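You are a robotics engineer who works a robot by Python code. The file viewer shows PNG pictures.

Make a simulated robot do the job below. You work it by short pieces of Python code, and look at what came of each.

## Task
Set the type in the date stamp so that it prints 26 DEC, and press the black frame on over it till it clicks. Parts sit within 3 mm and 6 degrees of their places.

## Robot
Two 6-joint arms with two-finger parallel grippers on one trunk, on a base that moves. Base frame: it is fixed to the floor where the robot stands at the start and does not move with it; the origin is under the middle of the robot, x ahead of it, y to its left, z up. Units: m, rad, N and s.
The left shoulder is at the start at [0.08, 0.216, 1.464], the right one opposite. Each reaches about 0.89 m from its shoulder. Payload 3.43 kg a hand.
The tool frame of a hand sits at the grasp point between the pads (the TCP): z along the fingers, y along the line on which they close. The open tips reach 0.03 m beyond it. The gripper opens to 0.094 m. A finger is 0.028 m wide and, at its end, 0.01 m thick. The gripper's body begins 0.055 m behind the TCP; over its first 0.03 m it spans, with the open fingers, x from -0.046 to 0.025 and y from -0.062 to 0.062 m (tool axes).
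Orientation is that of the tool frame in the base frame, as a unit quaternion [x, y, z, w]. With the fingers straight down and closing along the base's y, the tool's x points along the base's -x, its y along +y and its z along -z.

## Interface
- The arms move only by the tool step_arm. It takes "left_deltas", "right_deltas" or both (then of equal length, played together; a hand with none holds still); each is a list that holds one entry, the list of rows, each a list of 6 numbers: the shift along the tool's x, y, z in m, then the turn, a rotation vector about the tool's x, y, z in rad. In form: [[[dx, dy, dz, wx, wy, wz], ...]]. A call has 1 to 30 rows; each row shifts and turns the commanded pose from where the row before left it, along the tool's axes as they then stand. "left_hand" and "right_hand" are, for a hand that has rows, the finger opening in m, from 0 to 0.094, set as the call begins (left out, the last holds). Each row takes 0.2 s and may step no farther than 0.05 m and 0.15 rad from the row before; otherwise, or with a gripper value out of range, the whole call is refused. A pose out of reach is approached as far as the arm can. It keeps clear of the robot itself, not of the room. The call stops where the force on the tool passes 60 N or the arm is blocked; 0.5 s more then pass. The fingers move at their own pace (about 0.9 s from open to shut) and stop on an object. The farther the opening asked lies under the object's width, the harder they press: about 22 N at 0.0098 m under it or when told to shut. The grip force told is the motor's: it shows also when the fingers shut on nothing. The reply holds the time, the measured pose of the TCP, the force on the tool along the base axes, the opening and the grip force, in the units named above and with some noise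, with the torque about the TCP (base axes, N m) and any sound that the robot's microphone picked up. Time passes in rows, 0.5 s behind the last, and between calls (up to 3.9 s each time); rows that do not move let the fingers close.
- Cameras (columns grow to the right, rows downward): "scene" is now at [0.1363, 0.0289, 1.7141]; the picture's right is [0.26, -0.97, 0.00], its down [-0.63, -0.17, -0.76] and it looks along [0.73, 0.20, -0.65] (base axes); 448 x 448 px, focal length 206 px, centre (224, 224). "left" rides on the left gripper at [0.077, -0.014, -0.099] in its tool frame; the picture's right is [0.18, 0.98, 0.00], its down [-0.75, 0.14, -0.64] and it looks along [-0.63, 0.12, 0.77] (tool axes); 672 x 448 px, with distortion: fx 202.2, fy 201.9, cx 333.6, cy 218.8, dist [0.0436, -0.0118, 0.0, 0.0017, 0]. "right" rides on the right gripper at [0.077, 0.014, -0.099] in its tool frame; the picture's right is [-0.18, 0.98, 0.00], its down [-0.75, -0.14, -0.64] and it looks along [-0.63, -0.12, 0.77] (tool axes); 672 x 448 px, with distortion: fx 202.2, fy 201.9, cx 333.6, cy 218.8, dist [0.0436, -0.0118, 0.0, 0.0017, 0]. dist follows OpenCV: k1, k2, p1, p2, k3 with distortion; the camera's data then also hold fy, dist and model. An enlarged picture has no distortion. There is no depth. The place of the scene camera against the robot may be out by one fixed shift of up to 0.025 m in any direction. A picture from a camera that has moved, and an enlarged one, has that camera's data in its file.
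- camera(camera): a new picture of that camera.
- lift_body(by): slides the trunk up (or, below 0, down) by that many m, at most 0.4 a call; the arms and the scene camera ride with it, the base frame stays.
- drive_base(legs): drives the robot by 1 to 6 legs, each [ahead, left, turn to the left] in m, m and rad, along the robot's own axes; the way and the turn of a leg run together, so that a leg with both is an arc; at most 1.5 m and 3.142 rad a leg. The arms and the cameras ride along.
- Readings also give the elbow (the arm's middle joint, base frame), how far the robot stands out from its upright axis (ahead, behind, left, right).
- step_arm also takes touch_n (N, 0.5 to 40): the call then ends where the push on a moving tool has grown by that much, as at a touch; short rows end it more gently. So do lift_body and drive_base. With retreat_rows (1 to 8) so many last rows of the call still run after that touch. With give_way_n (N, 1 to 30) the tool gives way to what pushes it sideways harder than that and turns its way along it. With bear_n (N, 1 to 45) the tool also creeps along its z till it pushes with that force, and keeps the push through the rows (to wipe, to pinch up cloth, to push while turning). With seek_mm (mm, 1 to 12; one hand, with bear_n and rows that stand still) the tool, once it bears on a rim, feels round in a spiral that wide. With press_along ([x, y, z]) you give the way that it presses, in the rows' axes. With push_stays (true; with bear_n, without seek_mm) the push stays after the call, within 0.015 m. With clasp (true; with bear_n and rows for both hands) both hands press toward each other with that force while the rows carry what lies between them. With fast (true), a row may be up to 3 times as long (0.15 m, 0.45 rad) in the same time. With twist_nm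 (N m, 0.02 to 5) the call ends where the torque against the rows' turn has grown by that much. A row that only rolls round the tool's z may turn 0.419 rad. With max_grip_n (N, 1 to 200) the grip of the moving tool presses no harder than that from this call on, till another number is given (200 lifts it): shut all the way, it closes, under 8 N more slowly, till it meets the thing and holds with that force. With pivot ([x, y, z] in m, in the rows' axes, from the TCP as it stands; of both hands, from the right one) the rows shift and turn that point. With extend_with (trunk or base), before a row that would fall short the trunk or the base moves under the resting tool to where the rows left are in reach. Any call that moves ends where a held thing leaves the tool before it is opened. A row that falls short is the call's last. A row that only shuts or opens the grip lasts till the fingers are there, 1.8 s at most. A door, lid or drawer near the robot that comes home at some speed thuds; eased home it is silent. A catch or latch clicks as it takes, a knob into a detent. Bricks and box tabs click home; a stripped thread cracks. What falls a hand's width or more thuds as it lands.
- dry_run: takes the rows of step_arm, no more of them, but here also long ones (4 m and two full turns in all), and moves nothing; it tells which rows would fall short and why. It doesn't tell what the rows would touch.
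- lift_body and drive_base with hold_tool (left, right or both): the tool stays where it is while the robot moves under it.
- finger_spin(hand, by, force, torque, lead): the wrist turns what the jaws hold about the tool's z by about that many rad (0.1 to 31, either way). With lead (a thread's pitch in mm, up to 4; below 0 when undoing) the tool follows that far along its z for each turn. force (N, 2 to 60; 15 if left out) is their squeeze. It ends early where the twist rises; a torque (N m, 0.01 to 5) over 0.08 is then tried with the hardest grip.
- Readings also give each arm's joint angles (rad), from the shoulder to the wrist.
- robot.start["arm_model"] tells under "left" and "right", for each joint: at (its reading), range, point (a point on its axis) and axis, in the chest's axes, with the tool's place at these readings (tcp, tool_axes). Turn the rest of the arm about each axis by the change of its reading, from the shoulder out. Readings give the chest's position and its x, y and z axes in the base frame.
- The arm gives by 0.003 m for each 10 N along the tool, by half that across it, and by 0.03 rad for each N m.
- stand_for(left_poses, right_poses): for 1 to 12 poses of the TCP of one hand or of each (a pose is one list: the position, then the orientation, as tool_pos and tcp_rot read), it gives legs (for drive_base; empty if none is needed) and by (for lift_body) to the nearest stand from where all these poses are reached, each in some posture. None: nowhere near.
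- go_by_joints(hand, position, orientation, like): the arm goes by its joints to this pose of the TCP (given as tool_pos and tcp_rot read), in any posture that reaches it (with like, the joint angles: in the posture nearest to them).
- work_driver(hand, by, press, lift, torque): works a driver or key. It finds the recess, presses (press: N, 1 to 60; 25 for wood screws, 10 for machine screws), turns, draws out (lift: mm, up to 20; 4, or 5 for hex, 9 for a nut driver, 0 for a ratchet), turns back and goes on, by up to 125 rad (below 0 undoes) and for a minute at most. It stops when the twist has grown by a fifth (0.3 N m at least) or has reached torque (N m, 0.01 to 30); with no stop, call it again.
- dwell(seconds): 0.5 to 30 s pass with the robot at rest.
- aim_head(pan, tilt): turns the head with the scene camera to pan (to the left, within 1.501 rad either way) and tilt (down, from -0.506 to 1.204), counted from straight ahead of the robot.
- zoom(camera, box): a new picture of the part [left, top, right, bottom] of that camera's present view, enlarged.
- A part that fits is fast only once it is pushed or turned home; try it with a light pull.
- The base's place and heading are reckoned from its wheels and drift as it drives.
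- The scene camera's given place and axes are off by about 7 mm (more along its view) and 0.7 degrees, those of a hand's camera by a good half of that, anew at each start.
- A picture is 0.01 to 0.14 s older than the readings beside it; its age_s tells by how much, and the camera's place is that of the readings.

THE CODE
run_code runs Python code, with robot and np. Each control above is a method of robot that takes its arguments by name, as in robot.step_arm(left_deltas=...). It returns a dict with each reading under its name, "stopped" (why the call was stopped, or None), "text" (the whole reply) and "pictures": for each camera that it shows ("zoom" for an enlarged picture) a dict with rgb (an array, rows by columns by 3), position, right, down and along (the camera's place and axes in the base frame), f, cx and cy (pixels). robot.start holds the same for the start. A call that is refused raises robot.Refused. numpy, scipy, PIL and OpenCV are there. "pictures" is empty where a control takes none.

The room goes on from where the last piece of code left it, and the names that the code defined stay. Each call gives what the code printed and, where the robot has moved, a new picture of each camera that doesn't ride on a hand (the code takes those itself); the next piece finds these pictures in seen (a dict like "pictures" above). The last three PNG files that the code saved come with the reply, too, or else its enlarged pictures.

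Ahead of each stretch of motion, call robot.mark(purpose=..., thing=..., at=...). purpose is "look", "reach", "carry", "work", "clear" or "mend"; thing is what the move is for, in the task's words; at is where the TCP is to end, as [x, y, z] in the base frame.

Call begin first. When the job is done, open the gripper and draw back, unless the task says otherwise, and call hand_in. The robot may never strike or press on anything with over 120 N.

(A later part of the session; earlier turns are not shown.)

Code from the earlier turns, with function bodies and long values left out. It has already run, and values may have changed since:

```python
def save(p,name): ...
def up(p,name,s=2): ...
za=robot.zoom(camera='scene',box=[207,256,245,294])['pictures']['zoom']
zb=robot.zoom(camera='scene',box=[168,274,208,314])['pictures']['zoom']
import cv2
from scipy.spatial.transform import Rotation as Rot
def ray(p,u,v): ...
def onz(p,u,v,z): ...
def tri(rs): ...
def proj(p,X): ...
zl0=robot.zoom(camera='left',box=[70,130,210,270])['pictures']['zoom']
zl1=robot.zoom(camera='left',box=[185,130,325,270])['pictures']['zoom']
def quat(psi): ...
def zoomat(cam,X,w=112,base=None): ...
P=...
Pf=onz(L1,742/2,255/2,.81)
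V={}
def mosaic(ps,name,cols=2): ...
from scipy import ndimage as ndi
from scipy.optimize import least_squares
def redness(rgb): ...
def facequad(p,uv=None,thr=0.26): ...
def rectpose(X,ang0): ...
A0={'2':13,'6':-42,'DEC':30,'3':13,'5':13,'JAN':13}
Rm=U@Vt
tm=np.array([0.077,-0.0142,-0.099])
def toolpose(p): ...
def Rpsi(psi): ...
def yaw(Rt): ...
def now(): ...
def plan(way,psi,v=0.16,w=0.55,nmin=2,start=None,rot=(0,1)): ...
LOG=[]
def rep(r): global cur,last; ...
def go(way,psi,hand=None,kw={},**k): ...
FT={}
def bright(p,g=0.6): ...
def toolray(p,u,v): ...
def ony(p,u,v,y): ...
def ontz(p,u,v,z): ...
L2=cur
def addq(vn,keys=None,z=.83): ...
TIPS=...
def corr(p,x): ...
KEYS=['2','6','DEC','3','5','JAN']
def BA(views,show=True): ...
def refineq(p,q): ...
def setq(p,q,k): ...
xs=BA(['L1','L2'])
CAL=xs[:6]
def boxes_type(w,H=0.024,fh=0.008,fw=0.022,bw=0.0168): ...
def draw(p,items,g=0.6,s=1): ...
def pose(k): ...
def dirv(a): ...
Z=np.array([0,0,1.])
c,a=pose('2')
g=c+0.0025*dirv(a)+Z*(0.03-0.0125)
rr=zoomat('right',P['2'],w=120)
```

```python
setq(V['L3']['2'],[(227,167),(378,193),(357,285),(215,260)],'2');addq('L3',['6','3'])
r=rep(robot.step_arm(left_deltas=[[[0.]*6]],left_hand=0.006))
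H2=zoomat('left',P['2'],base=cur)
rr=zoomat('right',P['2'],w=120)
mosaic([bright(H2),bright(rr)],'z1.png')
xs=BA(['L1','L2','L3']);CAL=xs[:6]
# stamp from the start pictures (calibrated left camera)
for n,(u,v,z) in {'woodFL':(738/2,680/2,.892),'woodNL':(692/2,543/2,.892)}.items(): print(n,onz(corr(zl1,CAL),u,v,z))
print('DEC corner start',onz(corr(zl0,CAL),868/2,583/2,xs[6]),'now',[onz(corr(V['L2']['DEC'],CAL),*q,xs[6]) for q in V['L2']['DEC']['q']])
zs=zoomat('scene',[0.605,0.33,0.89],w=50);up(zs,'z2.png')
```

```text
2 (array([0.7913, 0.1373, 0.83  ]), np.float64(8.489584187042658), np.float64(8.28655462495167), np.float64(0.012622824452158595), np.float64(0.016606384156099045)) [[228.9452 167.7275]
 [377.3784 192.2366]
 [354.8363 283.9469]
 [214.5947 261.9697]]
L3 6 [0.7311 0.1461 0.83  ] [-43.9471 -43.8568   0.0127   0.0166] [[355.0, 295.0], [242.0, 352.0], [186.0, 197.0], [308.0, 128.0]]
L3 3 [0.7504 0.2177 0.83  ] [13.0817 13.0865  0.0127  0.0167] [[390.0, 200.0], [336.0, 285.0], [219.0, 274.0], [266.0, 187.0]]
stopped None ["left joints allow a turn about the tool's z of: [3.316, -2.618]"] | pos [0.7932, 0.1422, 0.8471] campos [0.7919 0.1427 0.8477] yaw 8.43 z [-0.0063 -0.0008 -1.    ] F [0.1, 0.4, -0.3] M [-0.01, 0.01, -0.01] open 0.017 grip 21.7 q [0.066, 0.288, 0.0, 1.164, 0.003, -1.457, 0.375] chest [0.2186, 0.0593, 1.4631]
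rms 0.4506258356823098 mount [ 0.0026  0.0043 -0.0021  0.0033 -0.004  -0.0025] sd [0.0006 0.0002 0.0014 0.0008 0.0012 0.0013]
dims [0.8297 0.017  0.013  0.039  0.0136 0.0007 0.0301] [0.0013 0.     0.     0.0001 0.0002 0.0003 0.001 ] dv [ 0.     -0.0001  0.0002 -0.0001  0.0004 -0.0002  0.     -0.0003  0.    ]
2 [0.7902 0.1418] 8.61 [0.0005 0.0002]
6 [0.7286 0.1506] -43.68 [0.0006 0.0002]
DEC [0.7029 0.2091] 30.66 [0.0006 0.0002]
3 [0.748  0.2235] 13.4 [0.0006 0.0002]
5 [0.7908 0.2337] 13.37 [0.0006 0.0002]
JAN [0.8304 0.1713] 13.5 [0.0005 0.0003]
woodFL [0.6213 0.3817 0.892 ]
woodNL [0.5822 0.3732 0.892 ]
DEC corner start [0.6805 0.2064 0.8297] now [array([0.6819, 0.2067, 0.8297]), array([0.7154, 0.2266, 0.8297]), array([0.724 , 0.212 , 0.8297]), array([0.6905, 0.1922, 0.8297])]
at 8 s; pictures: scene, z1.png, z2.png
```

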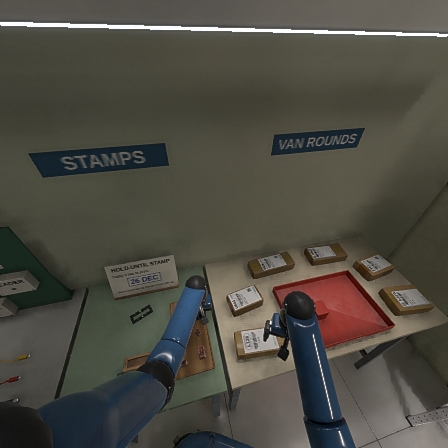

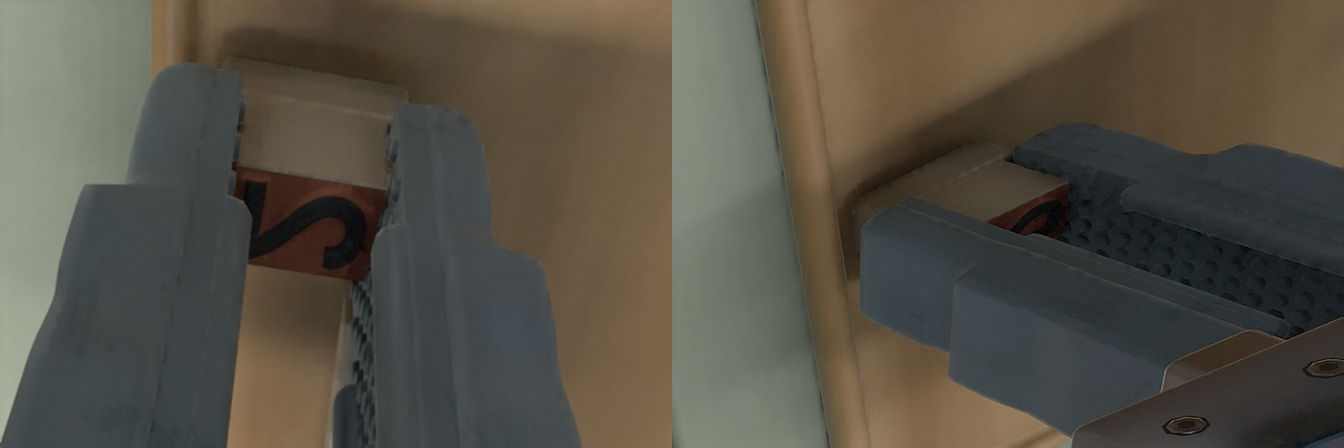

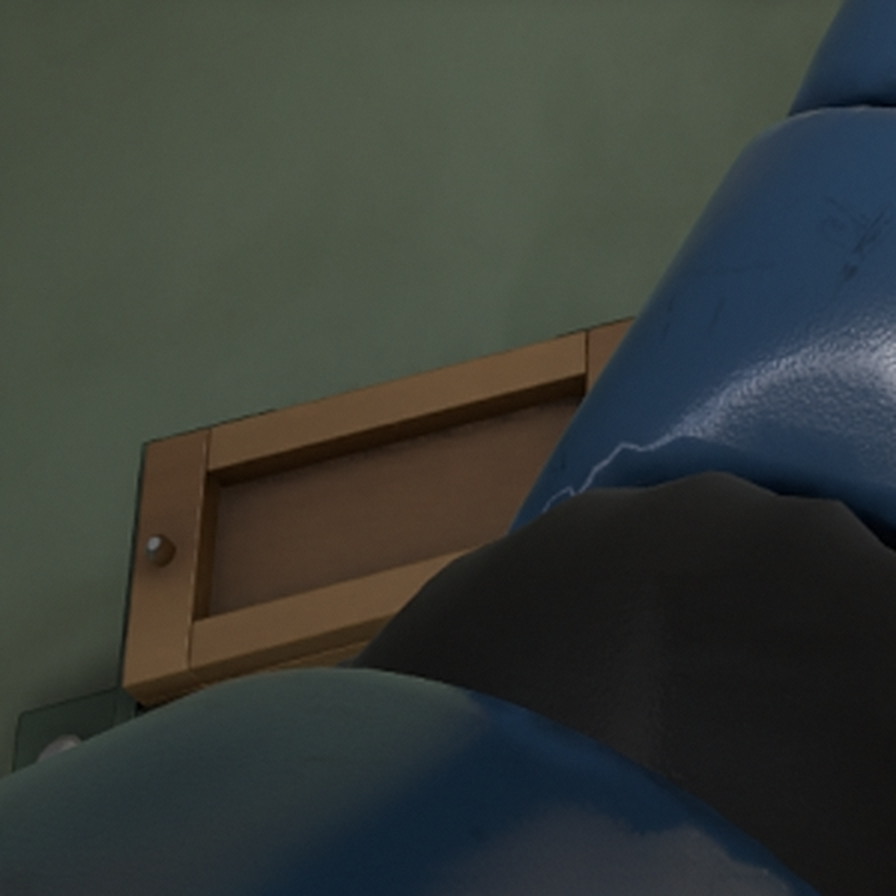

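```python
def scorr(p,x):
    q=dict(p);Rc=np.stack([p['right'],p['down'],p['along']],1);q['position']=p['position']+Rc@x[:3]
    q['right'],q['down'],q['along']=(Rc@Rot.from_rotvec(x[3:6]).as_matrix()).T;return q
obs=[(za,(718/2,387/2),'2'),(za,(611/2,615/2),'6'),(za,(307/2,654/2),'DEC'),(za,(302/2,458/2),'3'),(za,(312/2,291/2),'5'),(za,(629/2,217/2),'JAN')]
s0=least_squares(lambda x:np.r_[np.concatenate([proj(scorr(p,x),pose(k)[0])[0]-uv for p,uv,k in obs]),x[:3]/.012,x[3:]/.012],np.zeros(6),x_scale=.001);print(s0.x,s0.fun)
s1=least_squares(lambda x:np.r_[np.concatenate([proj(scorr(p,x),pose(k)[0])[0]-p['q'].mean(0) for k,p in V['S1'].items()]),x[:3]/.012,x[3:]/.012],np.zeros(6),x_scale=.001);print(s1.x,s1.fun)
l=corr(zl1,CAL);l['position']=l['position']+[0.0014,0.0003,0]
FL=tri([ray(scorr(zb,s0.x),207/2,177/2),ray(l,738/2,680/2),ray(scorr(zs,s1.x),147/2,444/2)]);NL=tri([ray(scorr(zb,s0.x),164/2,351/2),ray(l,692/2,543/2),ray(scorr(zs,s1.x),123/2,685/2)]);print(FL,NL)
zr=(FL[0][2]+NL[0][2])/2
X=np.array([onz(scorr(zb,s0.x),u/2,v/2,zr) for u,v in ((256,210),(597,229),(578,339),(227,320))]);print(rectpose(X,np.radians(-77))[:5])
SC=X.mean(0);SA=-76.8
hov=SC+0.029*dirv(SA);hov[2]=zr+0.043+0.022
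p0=LOG[-1][1]
way=[p0+Z*0.06,p0+[-0.04,0.03,0.125],hov+[0.02,-0.02,0.008],hov]
rows=plan(way,SA,rot=(0.15,1),w=0.68);print(hov,len(rows),np.abs(rows).max(0),robot.dry_run(left_deltas=[rows])['text'])
```

```text
[-0.0041 -0.0057  0.0219  0.0002 -0.0039 -0.0064] [-0.2202  0.3805  0.0537 -0.188   0.0062 -1.1398 -0.1486  0.8755  0.2253  0.7951  0.0774 -0.696  -0.3449 -0.4755  1.8228  0.0139 -0.3216 -0.5361]
[-0.0054  0.0007  0.0201  0.0029 -0.0018 -0.0044] [ 0.0201  0.2609 -0.1089 -0.0522 -0.1222 -0.6304  0.1534  0.2983  0.1362  0.6052 -0.0857 -0.4521 -0.4476  0.0575  1.6783  0.2427 -0.1486 -0.3698]
(array([0.6162, 0.384 , 0.8985]), [0.0004726592124169867, 0.0004329332034968208, 0.00036922804067461226]) (array([0.5781, 0.3755, 0.8982]), [0.00021276641127266675, 4.9786345357470446e-05, 0.00018914941658967554])
(array([0.607 , 0.3354, 0.8983]), np.float64(-77.87155546909935), np.float64(-77.48894885151901), np.float64(0.06932438720399144), np.float64(0.024839451793194883))
[0.6136 0.3071 0.9633] 17 [0.0254 0.0112 0.0239 0.0004 0.0005 0.1287] every row is in reach
at 8 s; pictures: scene
```

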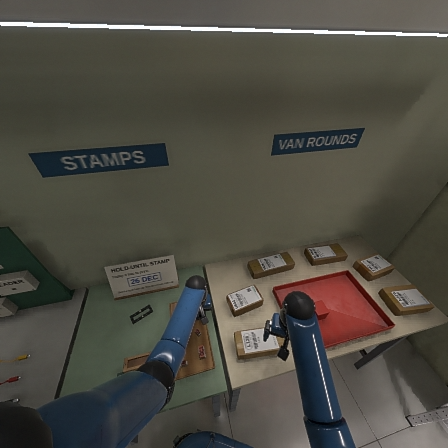

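```python
Rc=Rpsi(8.7)@LOG[0][2].T@Rpsi(8.6)
CMD=[np.array([0.7926,0.1423,0.8481]),Rc]
def advance(rows):
    p,Rt=CMD
    for w in rows: p=p+Rt@np.array(w[:3]);Rt=Rt@Rot.from_rotvec(w[3:]).as_matrix()
    CMD[:]=[p,Rt]
def go(way,psi,hand=None,kw={},pre=0,**k):
    rows=[[0.]*6]*pre+plan(way,psi,start=CMD,**k);a=dict(left_deltas=[rows],**kw)
    if hand is not None:a['left_hand']=hand
    r=robot.step_arm(**a);advance(rows);rep(r)
    if r['stopped']: CMD[0]=(LOG[-1][1]+np.array(r['left_tool_pos']))/2
    print('cmd',CMD[0]);return r
SA=-77.3
robot.mark(purpose='carry',thing='type 2',at=[float(hov[0]),float(hov[1]),0.933])
r=go(way,SA,rot=(0.15,1),w=0.68)
L4=cur;up(L4,'z1.png')
A=zoomat('left',CMD[0]-Z*0.045,base=cur);B=zoomat('left',SC,w=250,base=cur);C=zoomat('left',SC-0.033*dirv(SA),w=130,base=cur)
V['L4']={'A':A,'B':B,'C':C}
zs2=zoomat('scene',SC+0.02*dirv(SA)+Z*.01,w=50)
mosaic([bright(A),bright(B),bright(C),zs2],'z2.png')
```

```text
stopped None ["left joints allow a turn about the tool's z of: [1.396, -4.538]"] | pos [0.6158, 0.3074, 0.9623] campos [0.6147 0.3074 0.9622] yaw -77.53 z [-0.0025  0.0004 -1.    ] F [0.3, -0.4, -0.3] M [0.0, 0.0, -0.02] open 0.017 grip 22.5 q [0.534, -0.229, 0.0, 2.122, 0.0, -1.897, -1.59] chest [0.2184, 0.0594, 1.4631]
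cmd [0.6136 0.3071 0.9633]
at 11 s; pictures: scene, z1.png, z2.png
```

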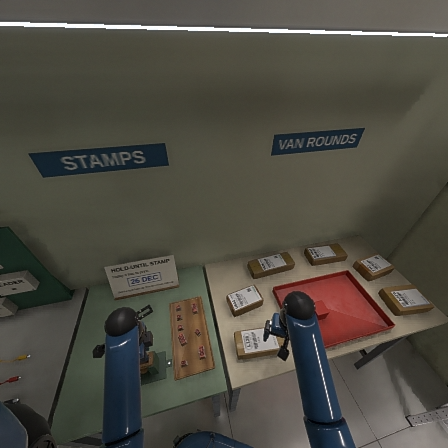

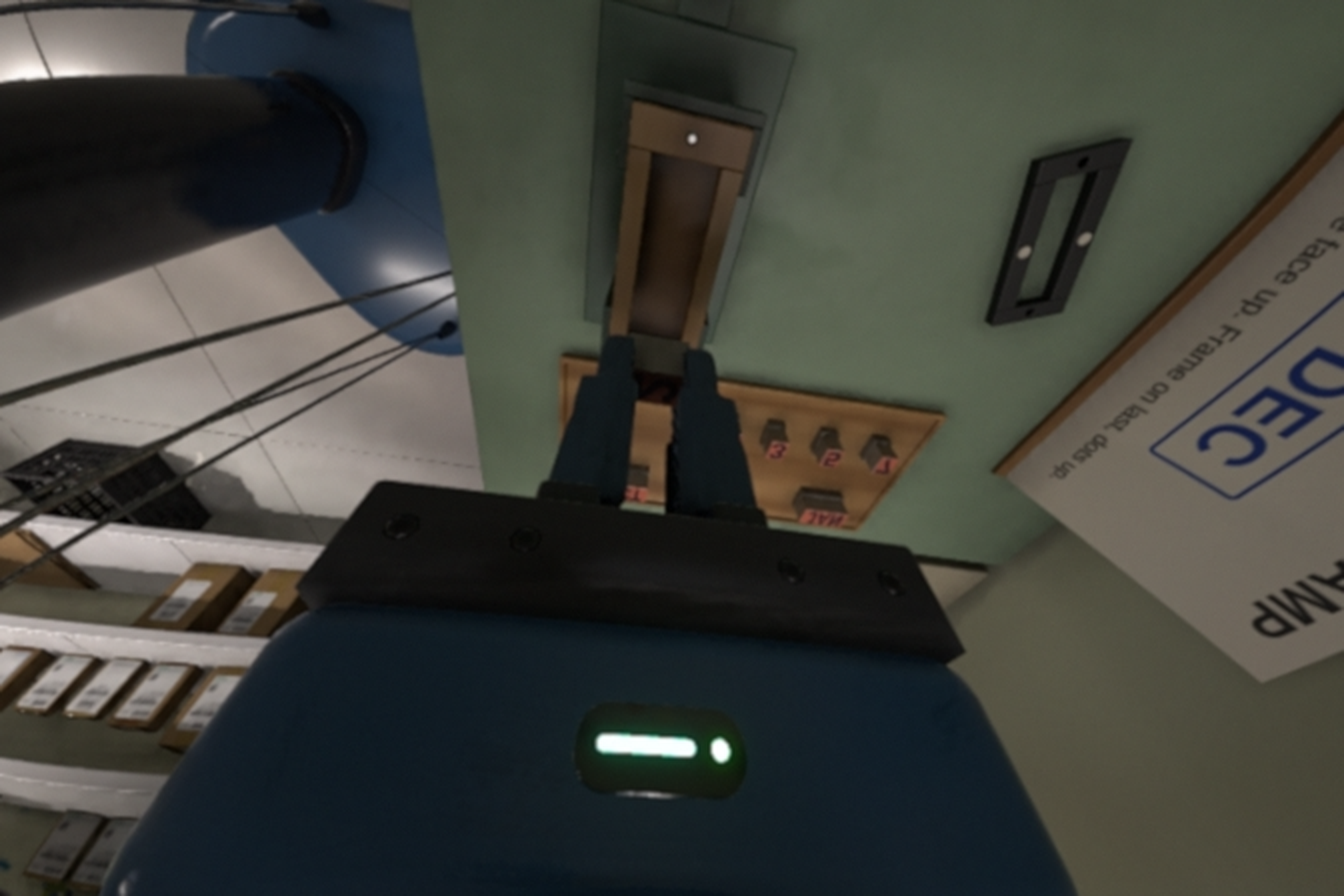

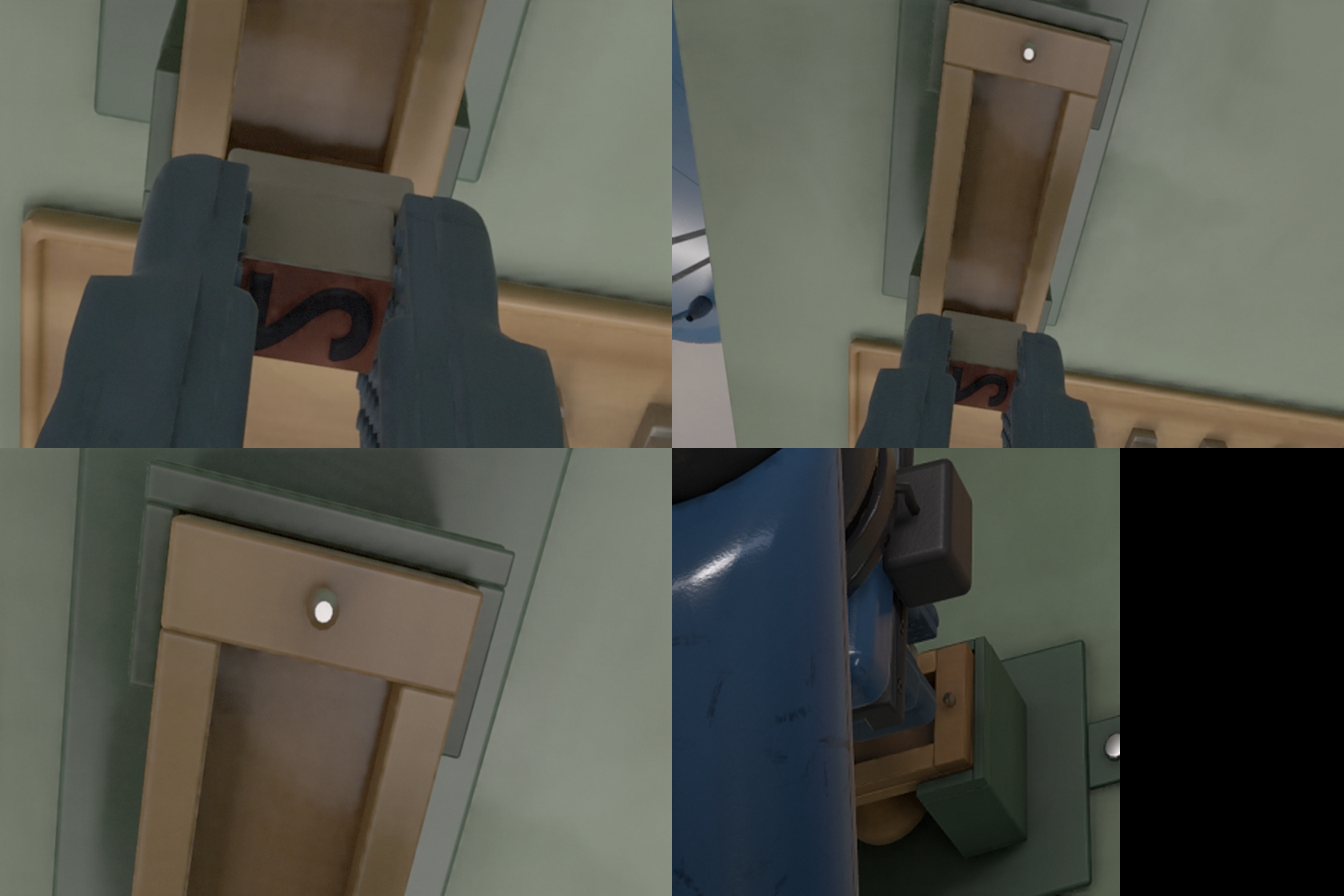

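```python
for k in ('3','5','JAN'): V['L4'][k]=zoomat('left',P[k],base=cur)
V['L4']['frame']=zoomat('left',Pf,w=150,base=cur)
for k in ('3','5','JAN'):
    p=V['L4'][k];c,a=pose(k);w=xs[9] if len(k)==3 else xs[8]
    q=proj(corr(p,CAL),[c+sx*dirv(a)*w/2+sy*dirv(a+90)*xs[7]/2 for sx,sy in ((1,1),(1,-1),(-1,-1),(-1,1))]);setq(p,q,k);print(q)
xs=BA(['L1','L2','L3','L4']);CAL=xs[:6]
def ortho(p,o,ex,ey,xr,yr,res=0.0001,grid=True,g=0.6,cal=True):
    pc=corr(p,CAL) if cal else p
    xx=np.arange(xr[0],xr[1],res);yy=np.arange(yr[0],yr[1],res)
    X=o+xx[None,:,None]*ex+yy[:,None,None]*ey
    uv=proj(pc,X.reshape(-1,3)).reshape(len(yy),len(xx),2)-0.5
    im=cv2.remap(bright(p,g),uv[...,0].astype(np.float32),uv[...,1].astype(np.float32),cv2.INTER_CUBIC)
    if grid:
        for x in np.arange(np.ceil(xr[0]/.005)*.005,xr[1],.005):
            for y in np.arange(np.ceil(yr[0]/.005)*.005,yr[1],.005):
                cv2.circle(im,(int(round((x-xr[0])/res)),int(round((y-yr[0])/res))),1,(0,255,255) if abs(x)>1e-6 and abs(y)>1e-6 else (255,255,0),-1)
    return im
print(SC)
ims=[ortho(V['L4'][k],SC,dirv(SA+90),dirv(SA),(-.022,.022),(-.05,.05)) for k in 'ABC']
mosaic(ims,'z1.png',3)
```

```text
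3 (array([0.7424, 0.2224, 0.83  ]), np.float64(11.72006201402914), np.float64(12.95662991866214), np.float64(0.012953743060527208), np.float64(0.016881495138023814)) [[362.2091 194.3217]
 [338.0159 243.1395]
 [291.0553 235.3965]
 [312.9457 186.9398]]
[[362.8572 194.0635]
 [339.4416 242.0174]
 [292.059  235.6035]
 [313.9206 187.211 ]]
5 (array([0.785 , 0.2321, 0.83  ]), np.float64(12.41418287385196), np.float64(13.012277954776927), np.float64(0.012947092622368326), np.float64(0.01703049024638507)) [[365.4042 197.725 ]
 [336.1129 245.3861]
 [290.3378 238.3536]
 [317.6454 190.9855]]
[[366.3062 197.1043]
 [337.7952 243.6058]
 [291.7778 237.3579]
 [318.8279 190.4358]]
JAN (array([0.8236, 0.1704, 0.83  ]), np.float64(12.766919653572876), np.float64(13.095988797782496), np.float64(0.038769776219870856), np.float64(0.016847236792548903)) [[403.8131 210.4182]
 [378.509  245.7399]
 [256.9003 231.0016]
 [278.9476 194.5055]]
[[405.2363 209.7178]
 [380.1136 244.894 ]
 [258.6257 230.5629]
 [280.3784 194.5543]]
rms 0.4488279636808509 mount [ 0.0028  0.0043 -0.0025  0.0035 -0.0038 -0.0028] sd [0.0004 0.0002 0.0011 0.0007 0.001  0.0011]
dims [0.83   0.017  0.013  0.039  0.0137 0.0008 0.0301] [0.0011 0.     0.     0.0001 0.0001 0.0002 0.001 ] dv [ 0.0001 -0.0001  0.0002 -0.0001  0.0004 -0.0003  0.     -0.0003  0.     -0.     -0.      0.    ]
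2 [0.79   0.1418] 8.63 [0.0003 0.0002]
6 [0.7283 0.1505] -43.66 [0.0003 0.0002]
DEC [0.7027 0.209 ] 30.67 [0.0003 0.0002]
3 [0.7477 0.2235] 13.36 [0.0002 0.0002]
5 [0.7906 0.2337] 13.3 [0.0002 0.0002]
JAN [0.8302 0.1712] 13.43 [0.0003 0.0002]
[0.607  0.3354 0.8983]
at 11 s; pictures: z1.png
```

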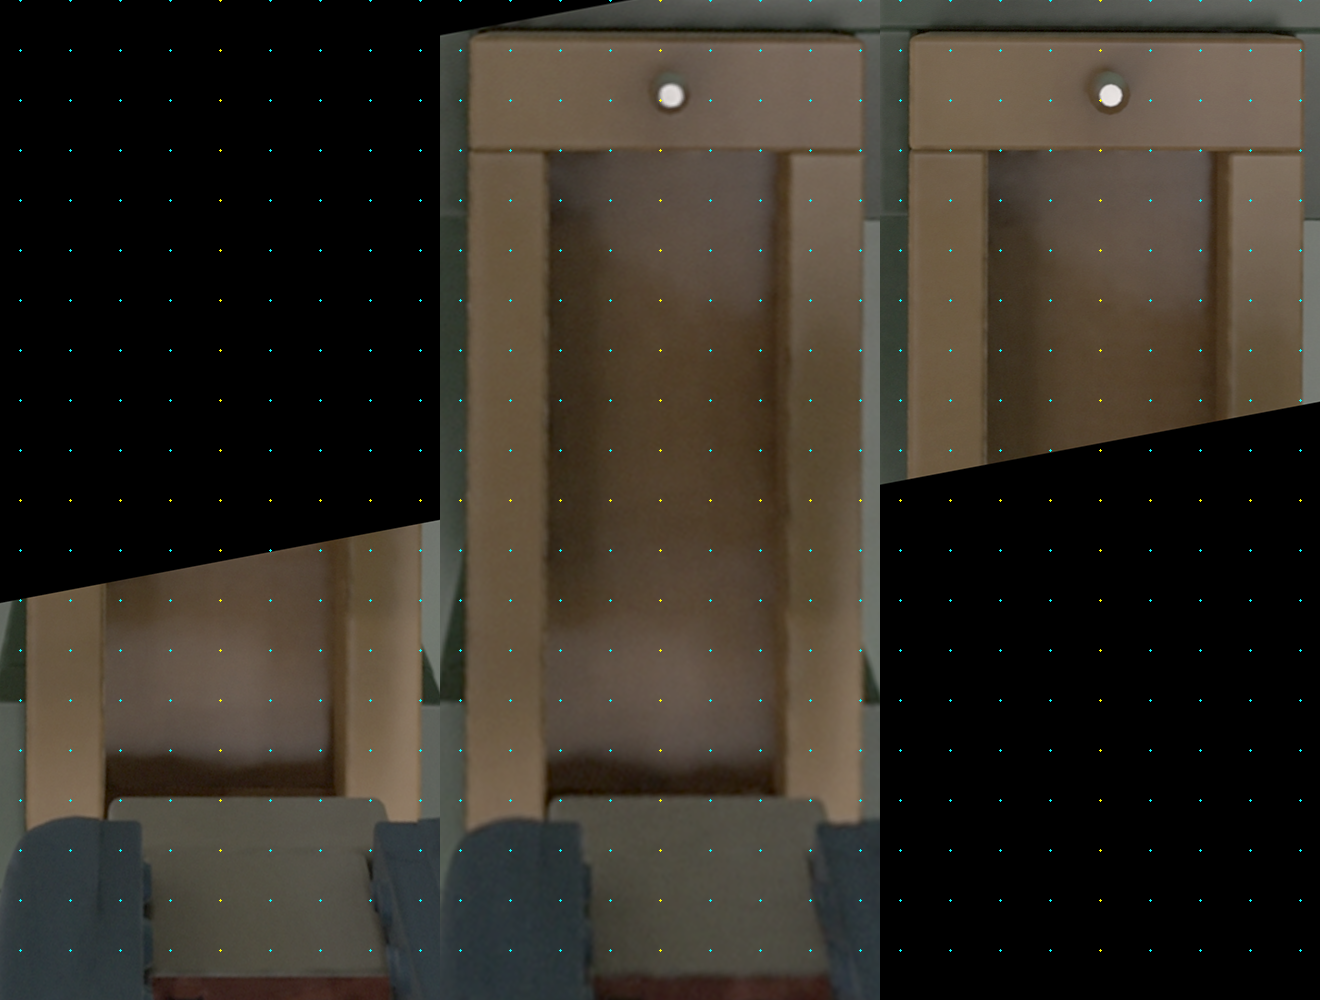

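```python
SC=SC+0.0006*dirv(SA+90)-0.0008*dirv(SA);SA=-77.55;print(SC)
A=V['L4']['A'];t,Rt=toolpose(A)
ims=[ortho(A,t+Rt[:,2]*z,Rt[:,1],-Rt[:,0],(-.016,.016),(-.016,.012),res=.00005,g=.45) for z in (0.0177,0.0432)]
p=V['L3']['2'];c,a=pose('2');c=c+xs[37:40]
ims+=[ortho(p,c-Z*z,dirv(a+90),dirv(a),(-.016,.016),(-.016,.012),res=.00005,g=.45) for z in (0.0,0.0255)]
mosaic(ims,'z1.png')
p=V['L2']['DEC'];c,a=pose('DEC');c=c+xs[34:37]
ims=[ortho(p,c-Z*z,dirv(a+90),dirv(a),(-.016,.016),(-.025,.025),res=.00007,g=.5) for z in (0.0005,0.0175,0.0255)]
mosaic(ims,'z2.png',3)
print('tool in stamp frame',(t-SC)@dirv(SA+90),(t-SC)@dirv(SA),t[2]-SC[2])
```

```text
[0.6074 0.3363 0.8983]
tool in stamp frame 0.0008645806727940198 0.029726567284404797 0.06387540553979631
at 11 s; pictures: z1.png, z2.png
```

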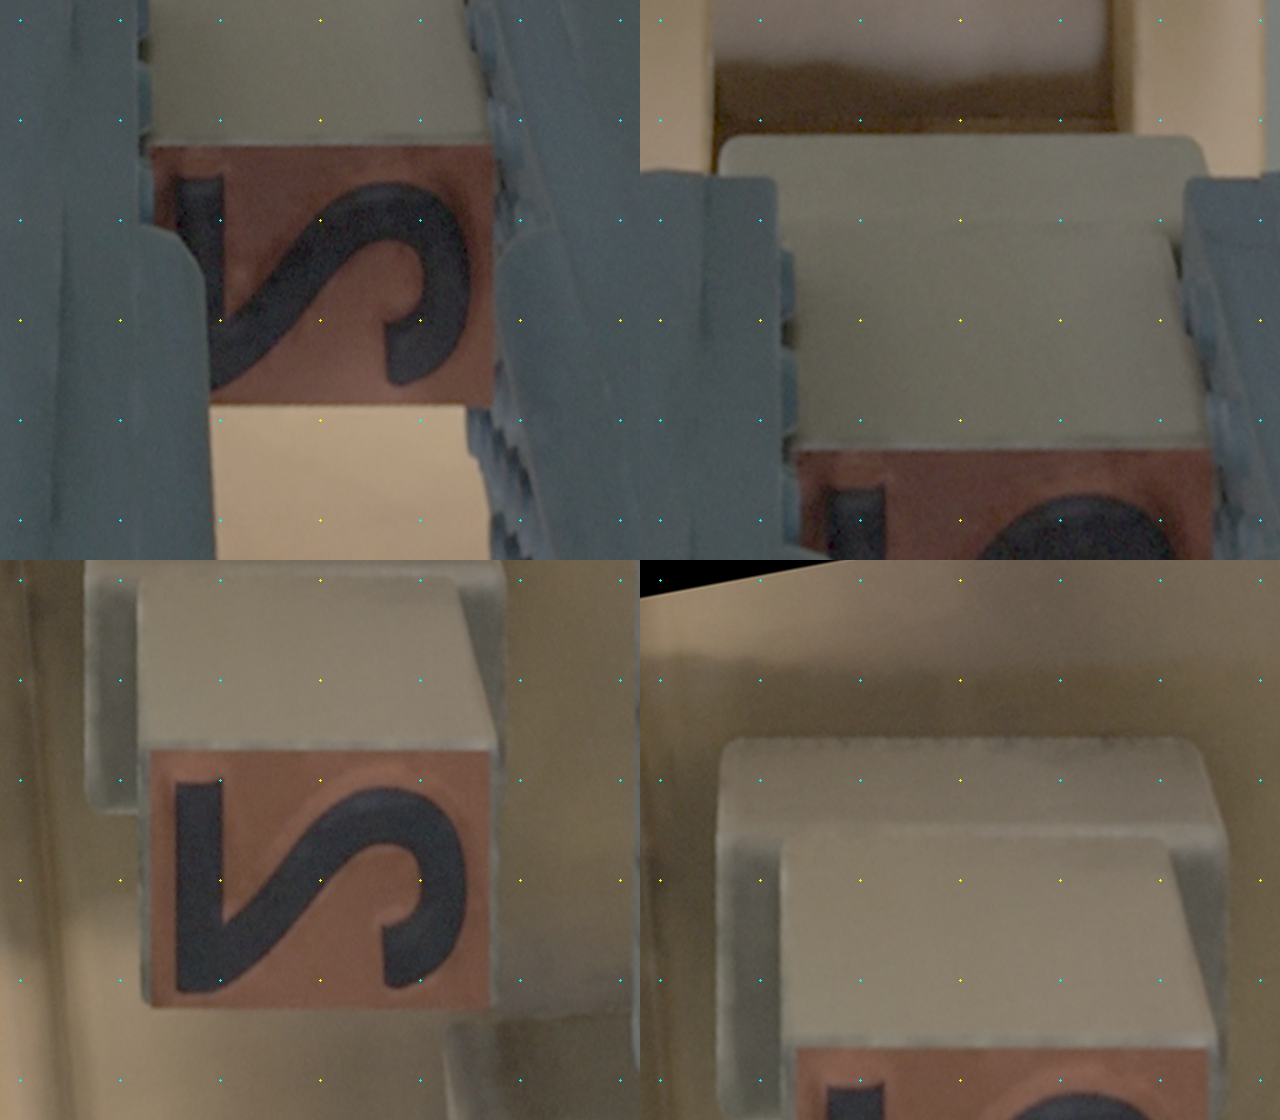

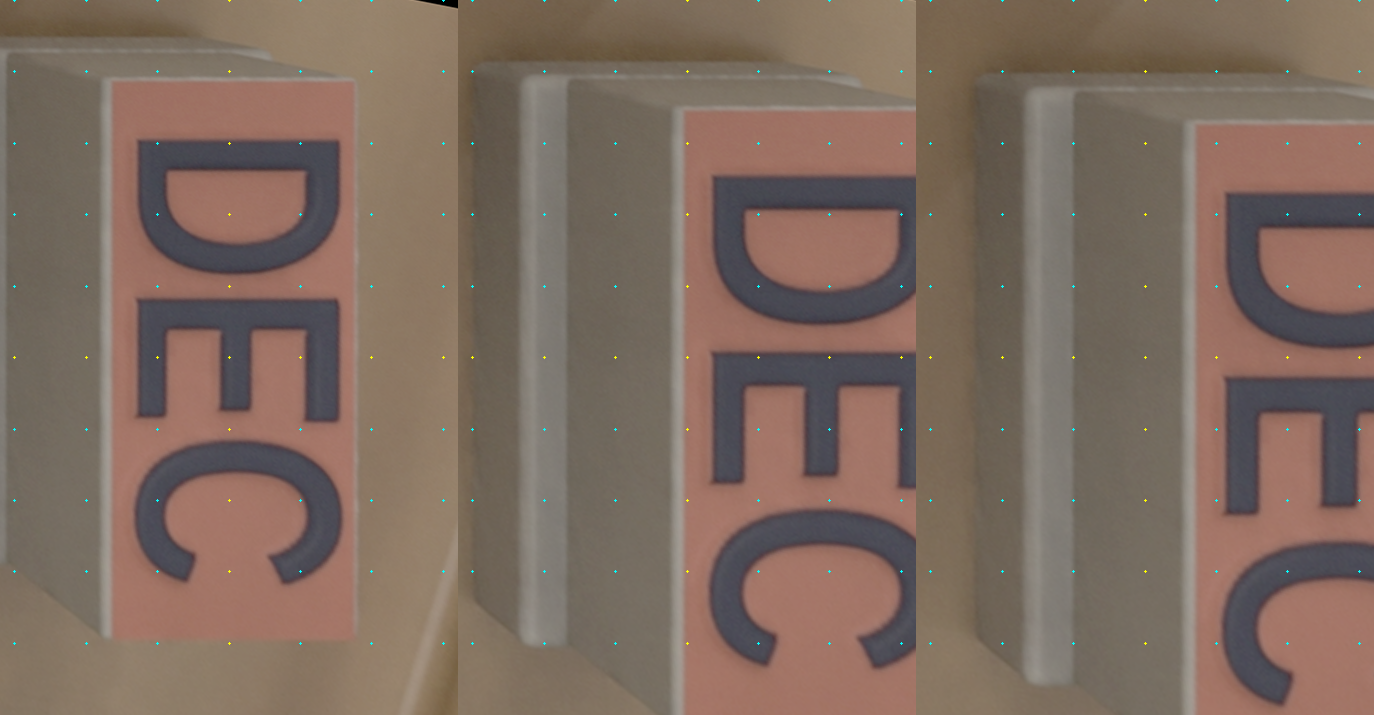

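```python
eA=dirv(SA+90);eL=dirv(SA)
tg=CMD[0]-0.00095*eA-0.0019*eL-Z*0.0177
r=go([tg],SA,v=0.05)
def look(tag,extra=()):
    A=zoomat('left',CMD[0]-Z*0.045-eL*0.008,base=cur);B=zoomat('left',SC,w=260,base=cur);C=zoomat('left',SC-0.033*dirv(SA),w=140,base=cur)
    V[tag]={'A':A,'B':B,'C':C}
    t,Rt=toolpose(A);print('tool in stamp frame (mm)',np.round(1000*np.array([(t-SC)@eA,(t-SC)@eL,t[2]-SC[2]]),2),'tilt',Rt[:,2]@eA,Rt[:,2]@eL)
    mosaic([ortho(V[tag][k],SC,eA,eL,(-.022,.022),(-.05,.05)) for k in 'ABC'],'z1.png',3)
look('L5')
```

```text
stopped None ["left joints allow a turn about the tool's z of: [1.396, -4.538]"] | pos [0.6128, 0.3089, 0.9444] campos [0.6133 0.3105 0.9454] yaw -77.40 z [-0.003   0.0006 -1.    ] F [0.0, 0.1, -0.7] M [-0.01, -0.02, -0.03] open 0.017 grip 22.4 q [0.543, -0.243, 0.0, 2.077, 0.0, -1.84, -1.599] chest [0.2184, 0.0594, 1.4631]
cmd [0.6123 0.3088 0.9456]
tool in stamp frame (mm) [ 0.16 26.41 47.05] tilt -0.0028168485364940344 -0.0012370917911864476
at 12 s; pictures: scene, z1.png
```

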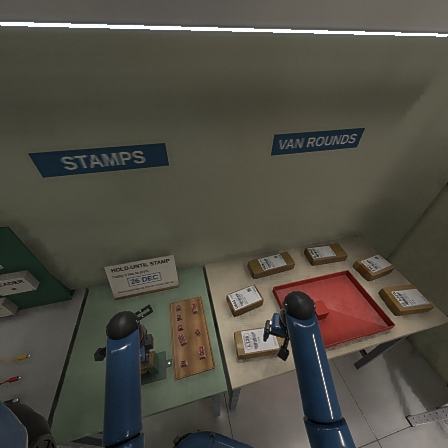

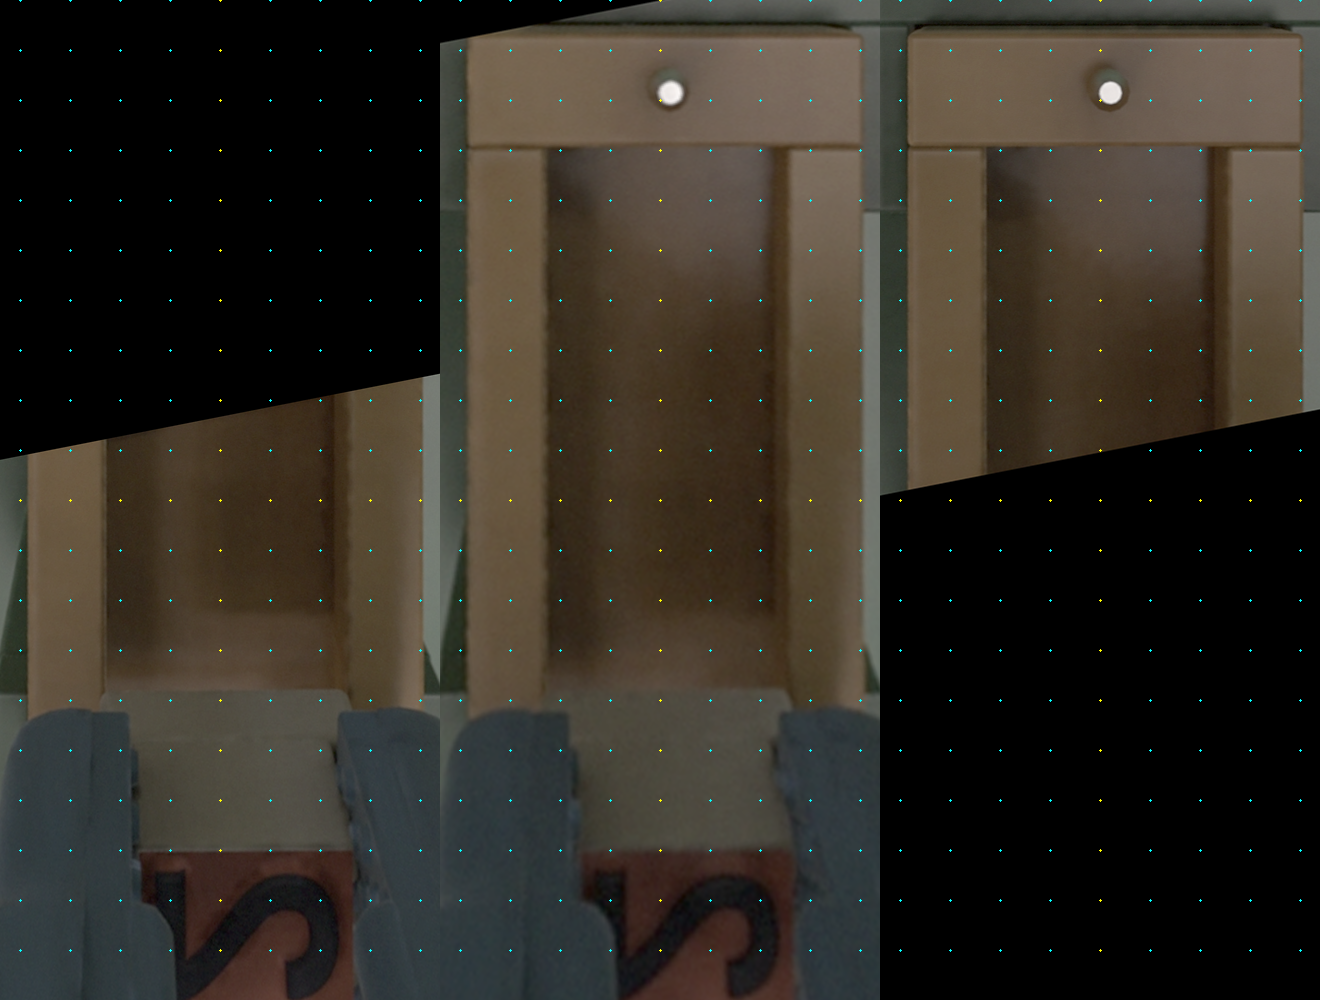

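```python
def edges(p,o,ex,ey,xr,yr,res=.00002,sig=4,n=8):
    im=ortho(p,o,ex,ey,xr,yr,res=res,grid=False,g=.6).astype(float).mean(0)
    gr=np.gradient(ndi.gaussian_filter1d(im,sig,axis=0),axis=0);m=np.linalg.norm(gr,axis=1)
    from scipy.signal import find_peaks
    pk,_=find_peaks(m);pk=sorted(sorted(pk,key=lambda i:-m[i])[:n])
    return [(round((xr[0]+i*res)*1000,2),round(float(m[i]*np.sign(gr[i].sum())),2)) for i in map(int,pk)]
for tag in ('L4','L5'):
    print(tag,edges(V[tag]['A'],SC,eA,eL,(-.022,.022),(.011,.016)))
    print(tag,edges(V[tag]['C'],SC,eA,eL,(-.022,.022),(-.026,-.021)))
mosaic([ortho(V['L5']['A'],SC,eA,eL,(-.022,.022),(.008,.032),res=.000035,g=.5)],'z1.png',1)
```

```text
L4 [(-21.64, -1.99), (-19.94, 5.23), (-12.6, -1.68), (-12.26, 0.93), (-12.0, -1.23), (12.08, 1.39), (19.2, -1.28), (19.58, 1.83)]
L4 [(-19.9, 4.44), (-12.56, -1.71), (-11.96, -3.52), (10.1, -1.58), (10.94, 1.65), (12.1, 2.04), (12.48, 2.01), (19.58, 3.66)]
L5 [(-21.56, -2.2), (-19.28, 5.4), (-11.96, -2.08), (-11.64, 1.02), (-11.38, -2.75), (12.9, 0.89), (20.24, 1.41), (20.8, 1.17)]
L5 [(-19.28, 4.47), (-11.92, -1.57), (-11.38, -3.5), (11.38, 1.62), (12.76, 2.02), (13.16, 1.85), (19.92, -1.34), (20.26, 3.84)]
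at 12 s; pictures: z1.png
```

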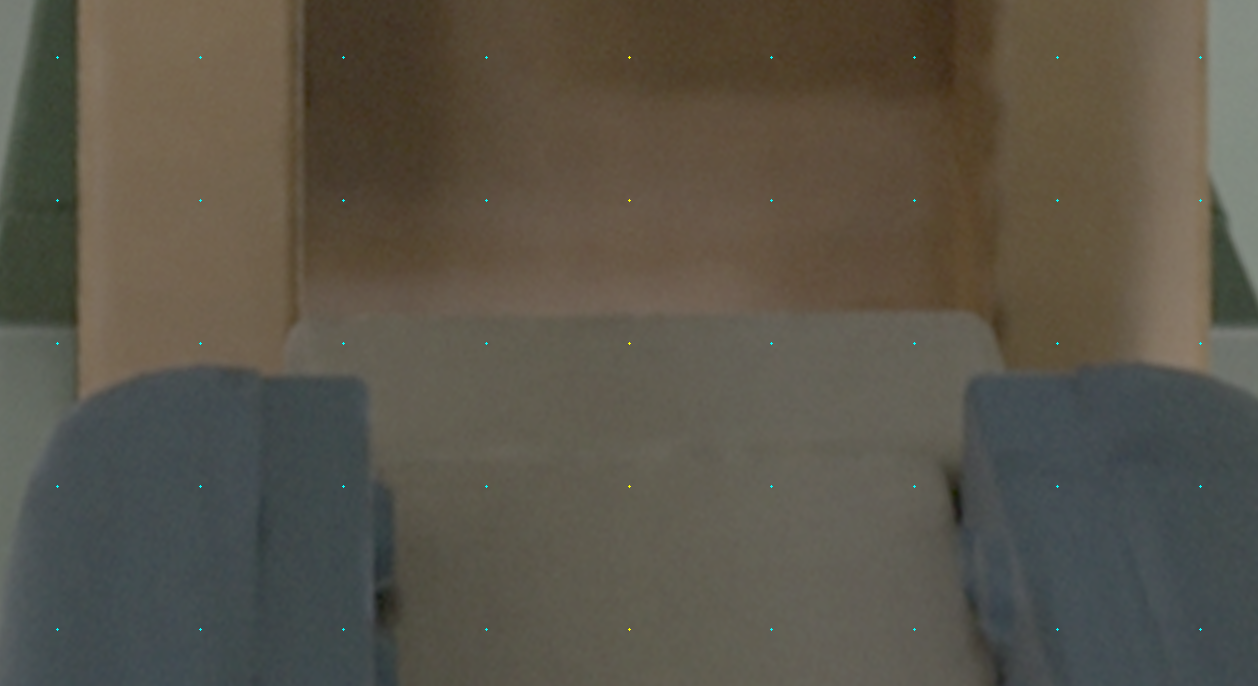

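```python
p0=CMD[0].copy();t1=p0+0.00075*eA+0.0005*eL
r=go([t1-Z*0.001,t1-Z*0.003,t1-Z*0.019],SA,v=0.011,kw=dict(touch_n=3.0))
look('L6')
```

```text
stopped stopped in row 6 (left hand): the force on the tool changed by as much as was asked; the commanded pose now lies on the row's line, as far along as the tool got ["left joints allow a turn about the tool's z of: [1.396, -4.538]", "stopped in row 6 (left hand): the force on the tool changed by as much as was asked; the commanded pose now lies on the row's line, as far along as the tool got"] | pos [0.615, 0.3083, 0.9382] campos [0.6128 0.3086 0.9391] yaw -77.34 z [-0.0054 -0.001  -1.    ] F [-0.4, -0.4, -0.3] M [-0.02, 0.02, 0.01] open 0.017 grip 21.8 q [0.539, -0.239, 0.0, 2.056, 0.0, -1.822, -1.595] chest [0.2185, 0.0594, 1.463]
cmd [0.6139 0.3084 0.9387]
tool in stamp frame (mm) [-0.7  28.19 40.79] tilt -0.0055190285877332775 -0.00020978304778036742
at 14 s; pictures: scene, z1.png
```

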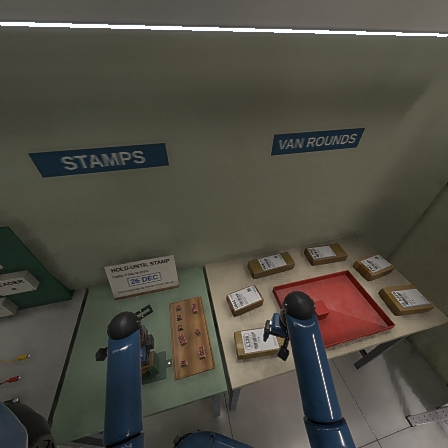

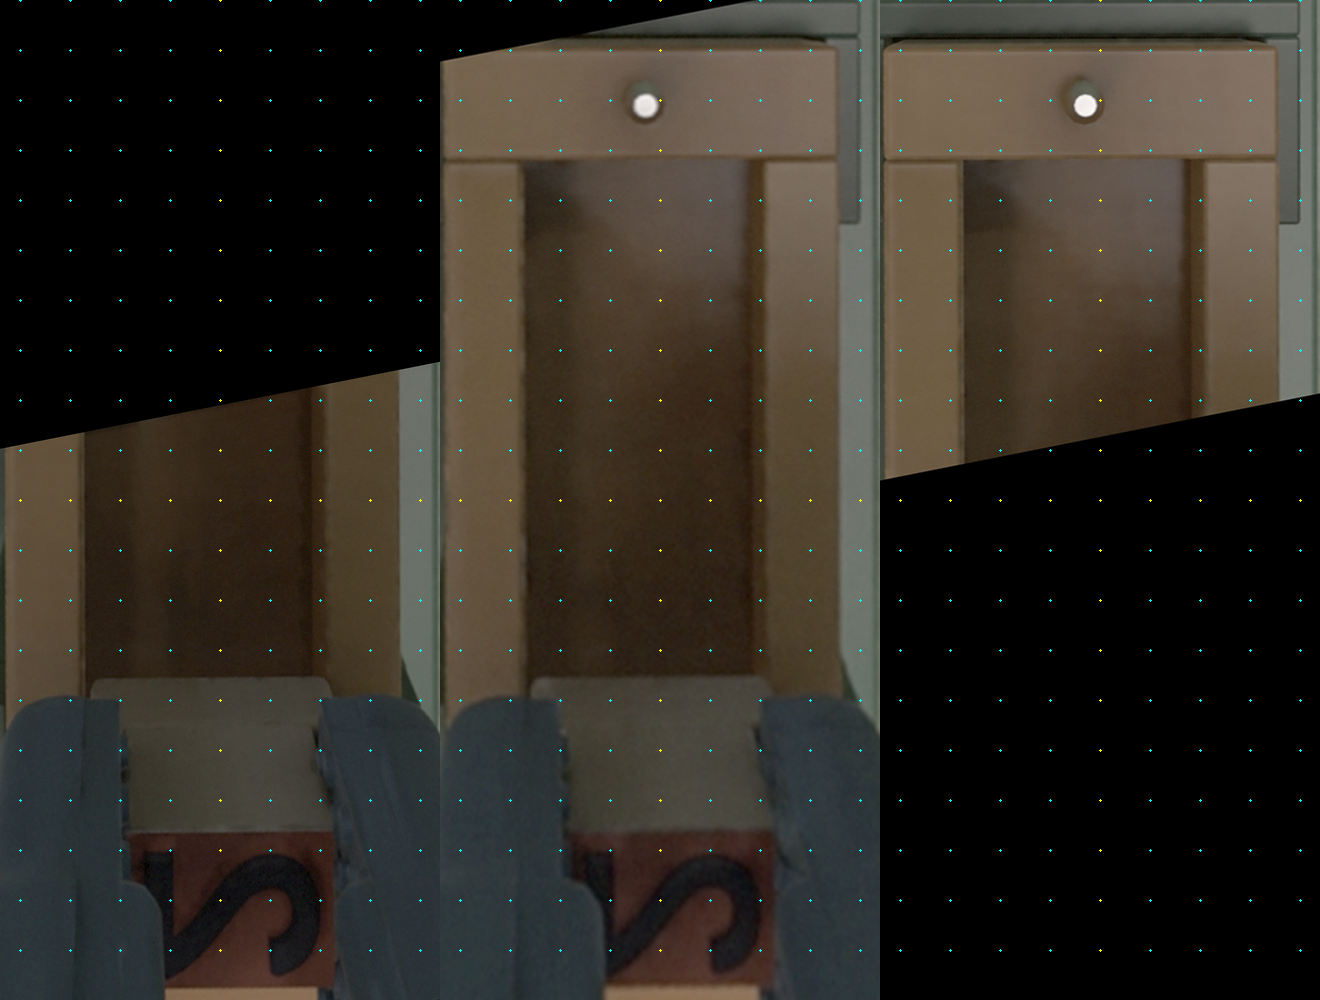

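```python
A=V['L6']['A'];t,Rt=toolpose(A);o=t+Rt[:,2]*0.0436
print('slot near',edges(A,o,Rt[:,1],-Rt[:,0],(-.023,.023),(-.016,-.011)))
print('slot far ',edges(V['L6']['C'],o,Rt[:,1],-Rt[:,0],(-.023,.023),(-.055,-.050)))
print('piece',edges(A,o-Rt[:,2]*0.003,Rt[:,1],-Rt[:,0],(-.014,.014),(-.0095,-.009),n=4))
mosaic([ortho(A,o,Rt[:,1],-Rt[:,0],(-.022,.022),(-.02,.002),res=.000035,g=.45)],'z1.png',1)
```

```text
slot near [(-22.66, -1.78), (-20.72, 5.56), (-13.26, -2.1), (-12.9, 1.01), (-12.6, -2.77), (10.58, 1.32), (19.54, 4.51), (22.82, -1.99)]
slot far  [(-20.72, 4.24), (-13.24, -1.66), (-12.6, -4.03), (11.92, 2.05), (12.32, 2.1), (19.22, -1.8), (19.56, 4.0), (22.86, -2.33)]
piece [(-13.26, -2.17), (-12.54, -3.04), (-12.04, 3.99), (11.96, -2.75)]
at 14 s; pictures: z1.png
```

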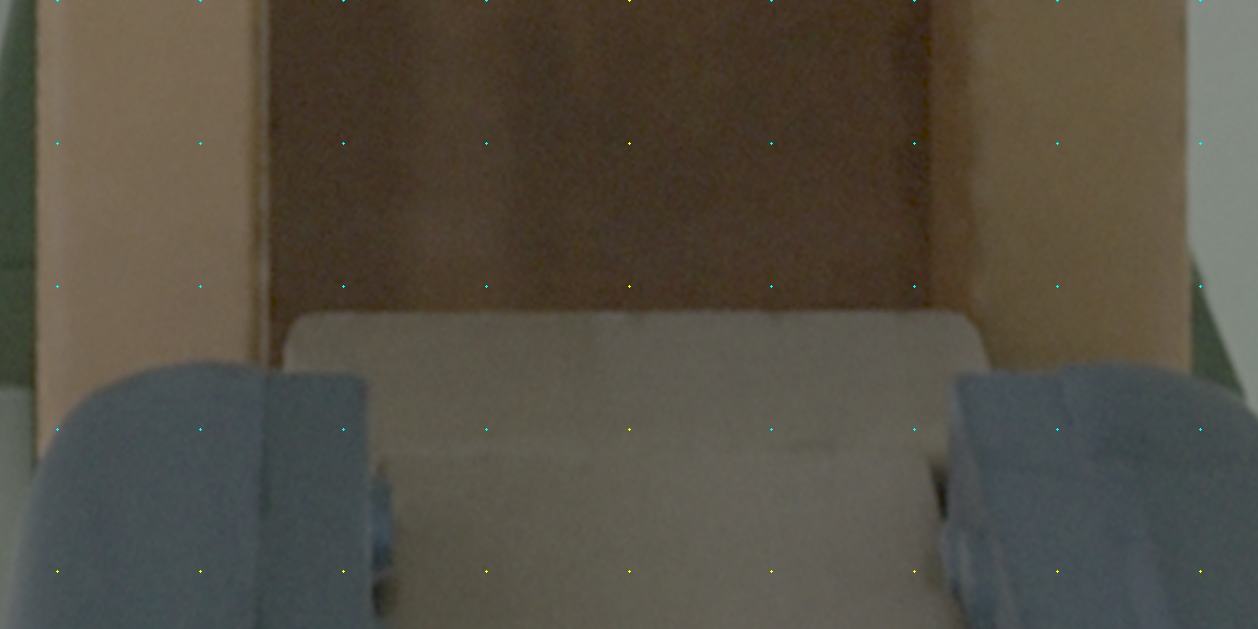

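```python
CMD[0]=np.array([t1[0],t1[1],0.9390]);SC[2]=0.8955
def rowsto(pts):
    rows=[];pp=CMD[0]
    for q in pts: rows.append([float(x) for x in CMD[1].T@(q-pp)]+[0.,0.,0.]);pp=q
    return rows
def steps(pts,**kw):
    start=CMD[0].copy();rows=rowsto(pts);r=robot.step_arm(left_deltas=[rows],**kw);advance(rows);rep(r)
    if r['stopped']:
        import re
        m=re.search(r'row (\d+)',r['stopped']);i=int(m.group(1)) if m else len(pts)
        Q=[start]+list(pts);a,b=Q[max(i-1,0)],Q[min(max(i,1),len(pts))];meas=(LOG[-1][1]+np.array(r['left_tool_pos']))/2
        d=b-a
        if np.linalg.norm(d)>0: d=d/np.linalg.norm(d);CMD[0]=a+d*((meas-a)@d)
    print('cmd',CMD[0]);return r
t2=CMD[0]-0.00042*eA
r=steps([t2,t2-Z*.0003]+[t2-Z*z for z in np.linspace(.0015,.013,8)],touch_n=4.0)
def slot_in_tool(tag):
    A=V[tag]['A'];t,Rt=toolpose(A);o=t+Rt[:,2]*(t[2]-SC[2])
    print('slot near',edges(A,o,Rt[:,1],-Rt[:,0],(-.023,.023),(-.018,-.015)))
    tx=-(SC-0.0343*eL-t)@Rt[:,0]
    print('left end',edges(V[tag]['C'],o,-Rt[:,0],Rt[:,1],(tx-.005,tx+.005),(-.008,-.004),n=3))
look('L7');slot_in_tool('L7')
```

```text
stopped stopped in row 10 (left hand): the force on the tool changed by as much as was asked; the commanded pose now lies on the row's line, as far along as the tool got ["left joints allow a turn about the tool's z of: [1.396, -4.538]", "stopped in row 10 (left hand): the force on the tool changed by as much as was asked; the commanded pose now lies on the row's line, as far along as the tool got"] | pos [0.6138, 0.3067, 0.9307] campos [0.6127 0.3075 0.9284] yaw -77.45 z [-0.0067 -0.0009 -1.    ] F [0.0, -0.7, 0.9] M [-0.03, -0.02, -0.02] open 0.017 grip 22.1 q [0.538, -0.244, 0.0, 2.032, -0.002, -1.791, -1.593] chest [0.2185, 0.0593, 1.463]
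cmd [0.6127 0.3084 0.9295]
tool in stamp frame (mm) [-0.99 29.21 32.86] tilt -0.006703125227457188 -0.0005658060501573421
slot near [(-22.06, -2.85), (-20.28, 6.32), (-12.56, 1.85), (-12.26, -3.49), (10.62, 2.0), (19.6, 5.49), (21.86, -2.07), (22.38, 4.04)]
left end [(np.float64(-63.28), 0.38), (np.float64(-62.94), -2.13), (np.float64(-62.56), -1.55)]
at 17 s; pictures: scene, z1.png
```

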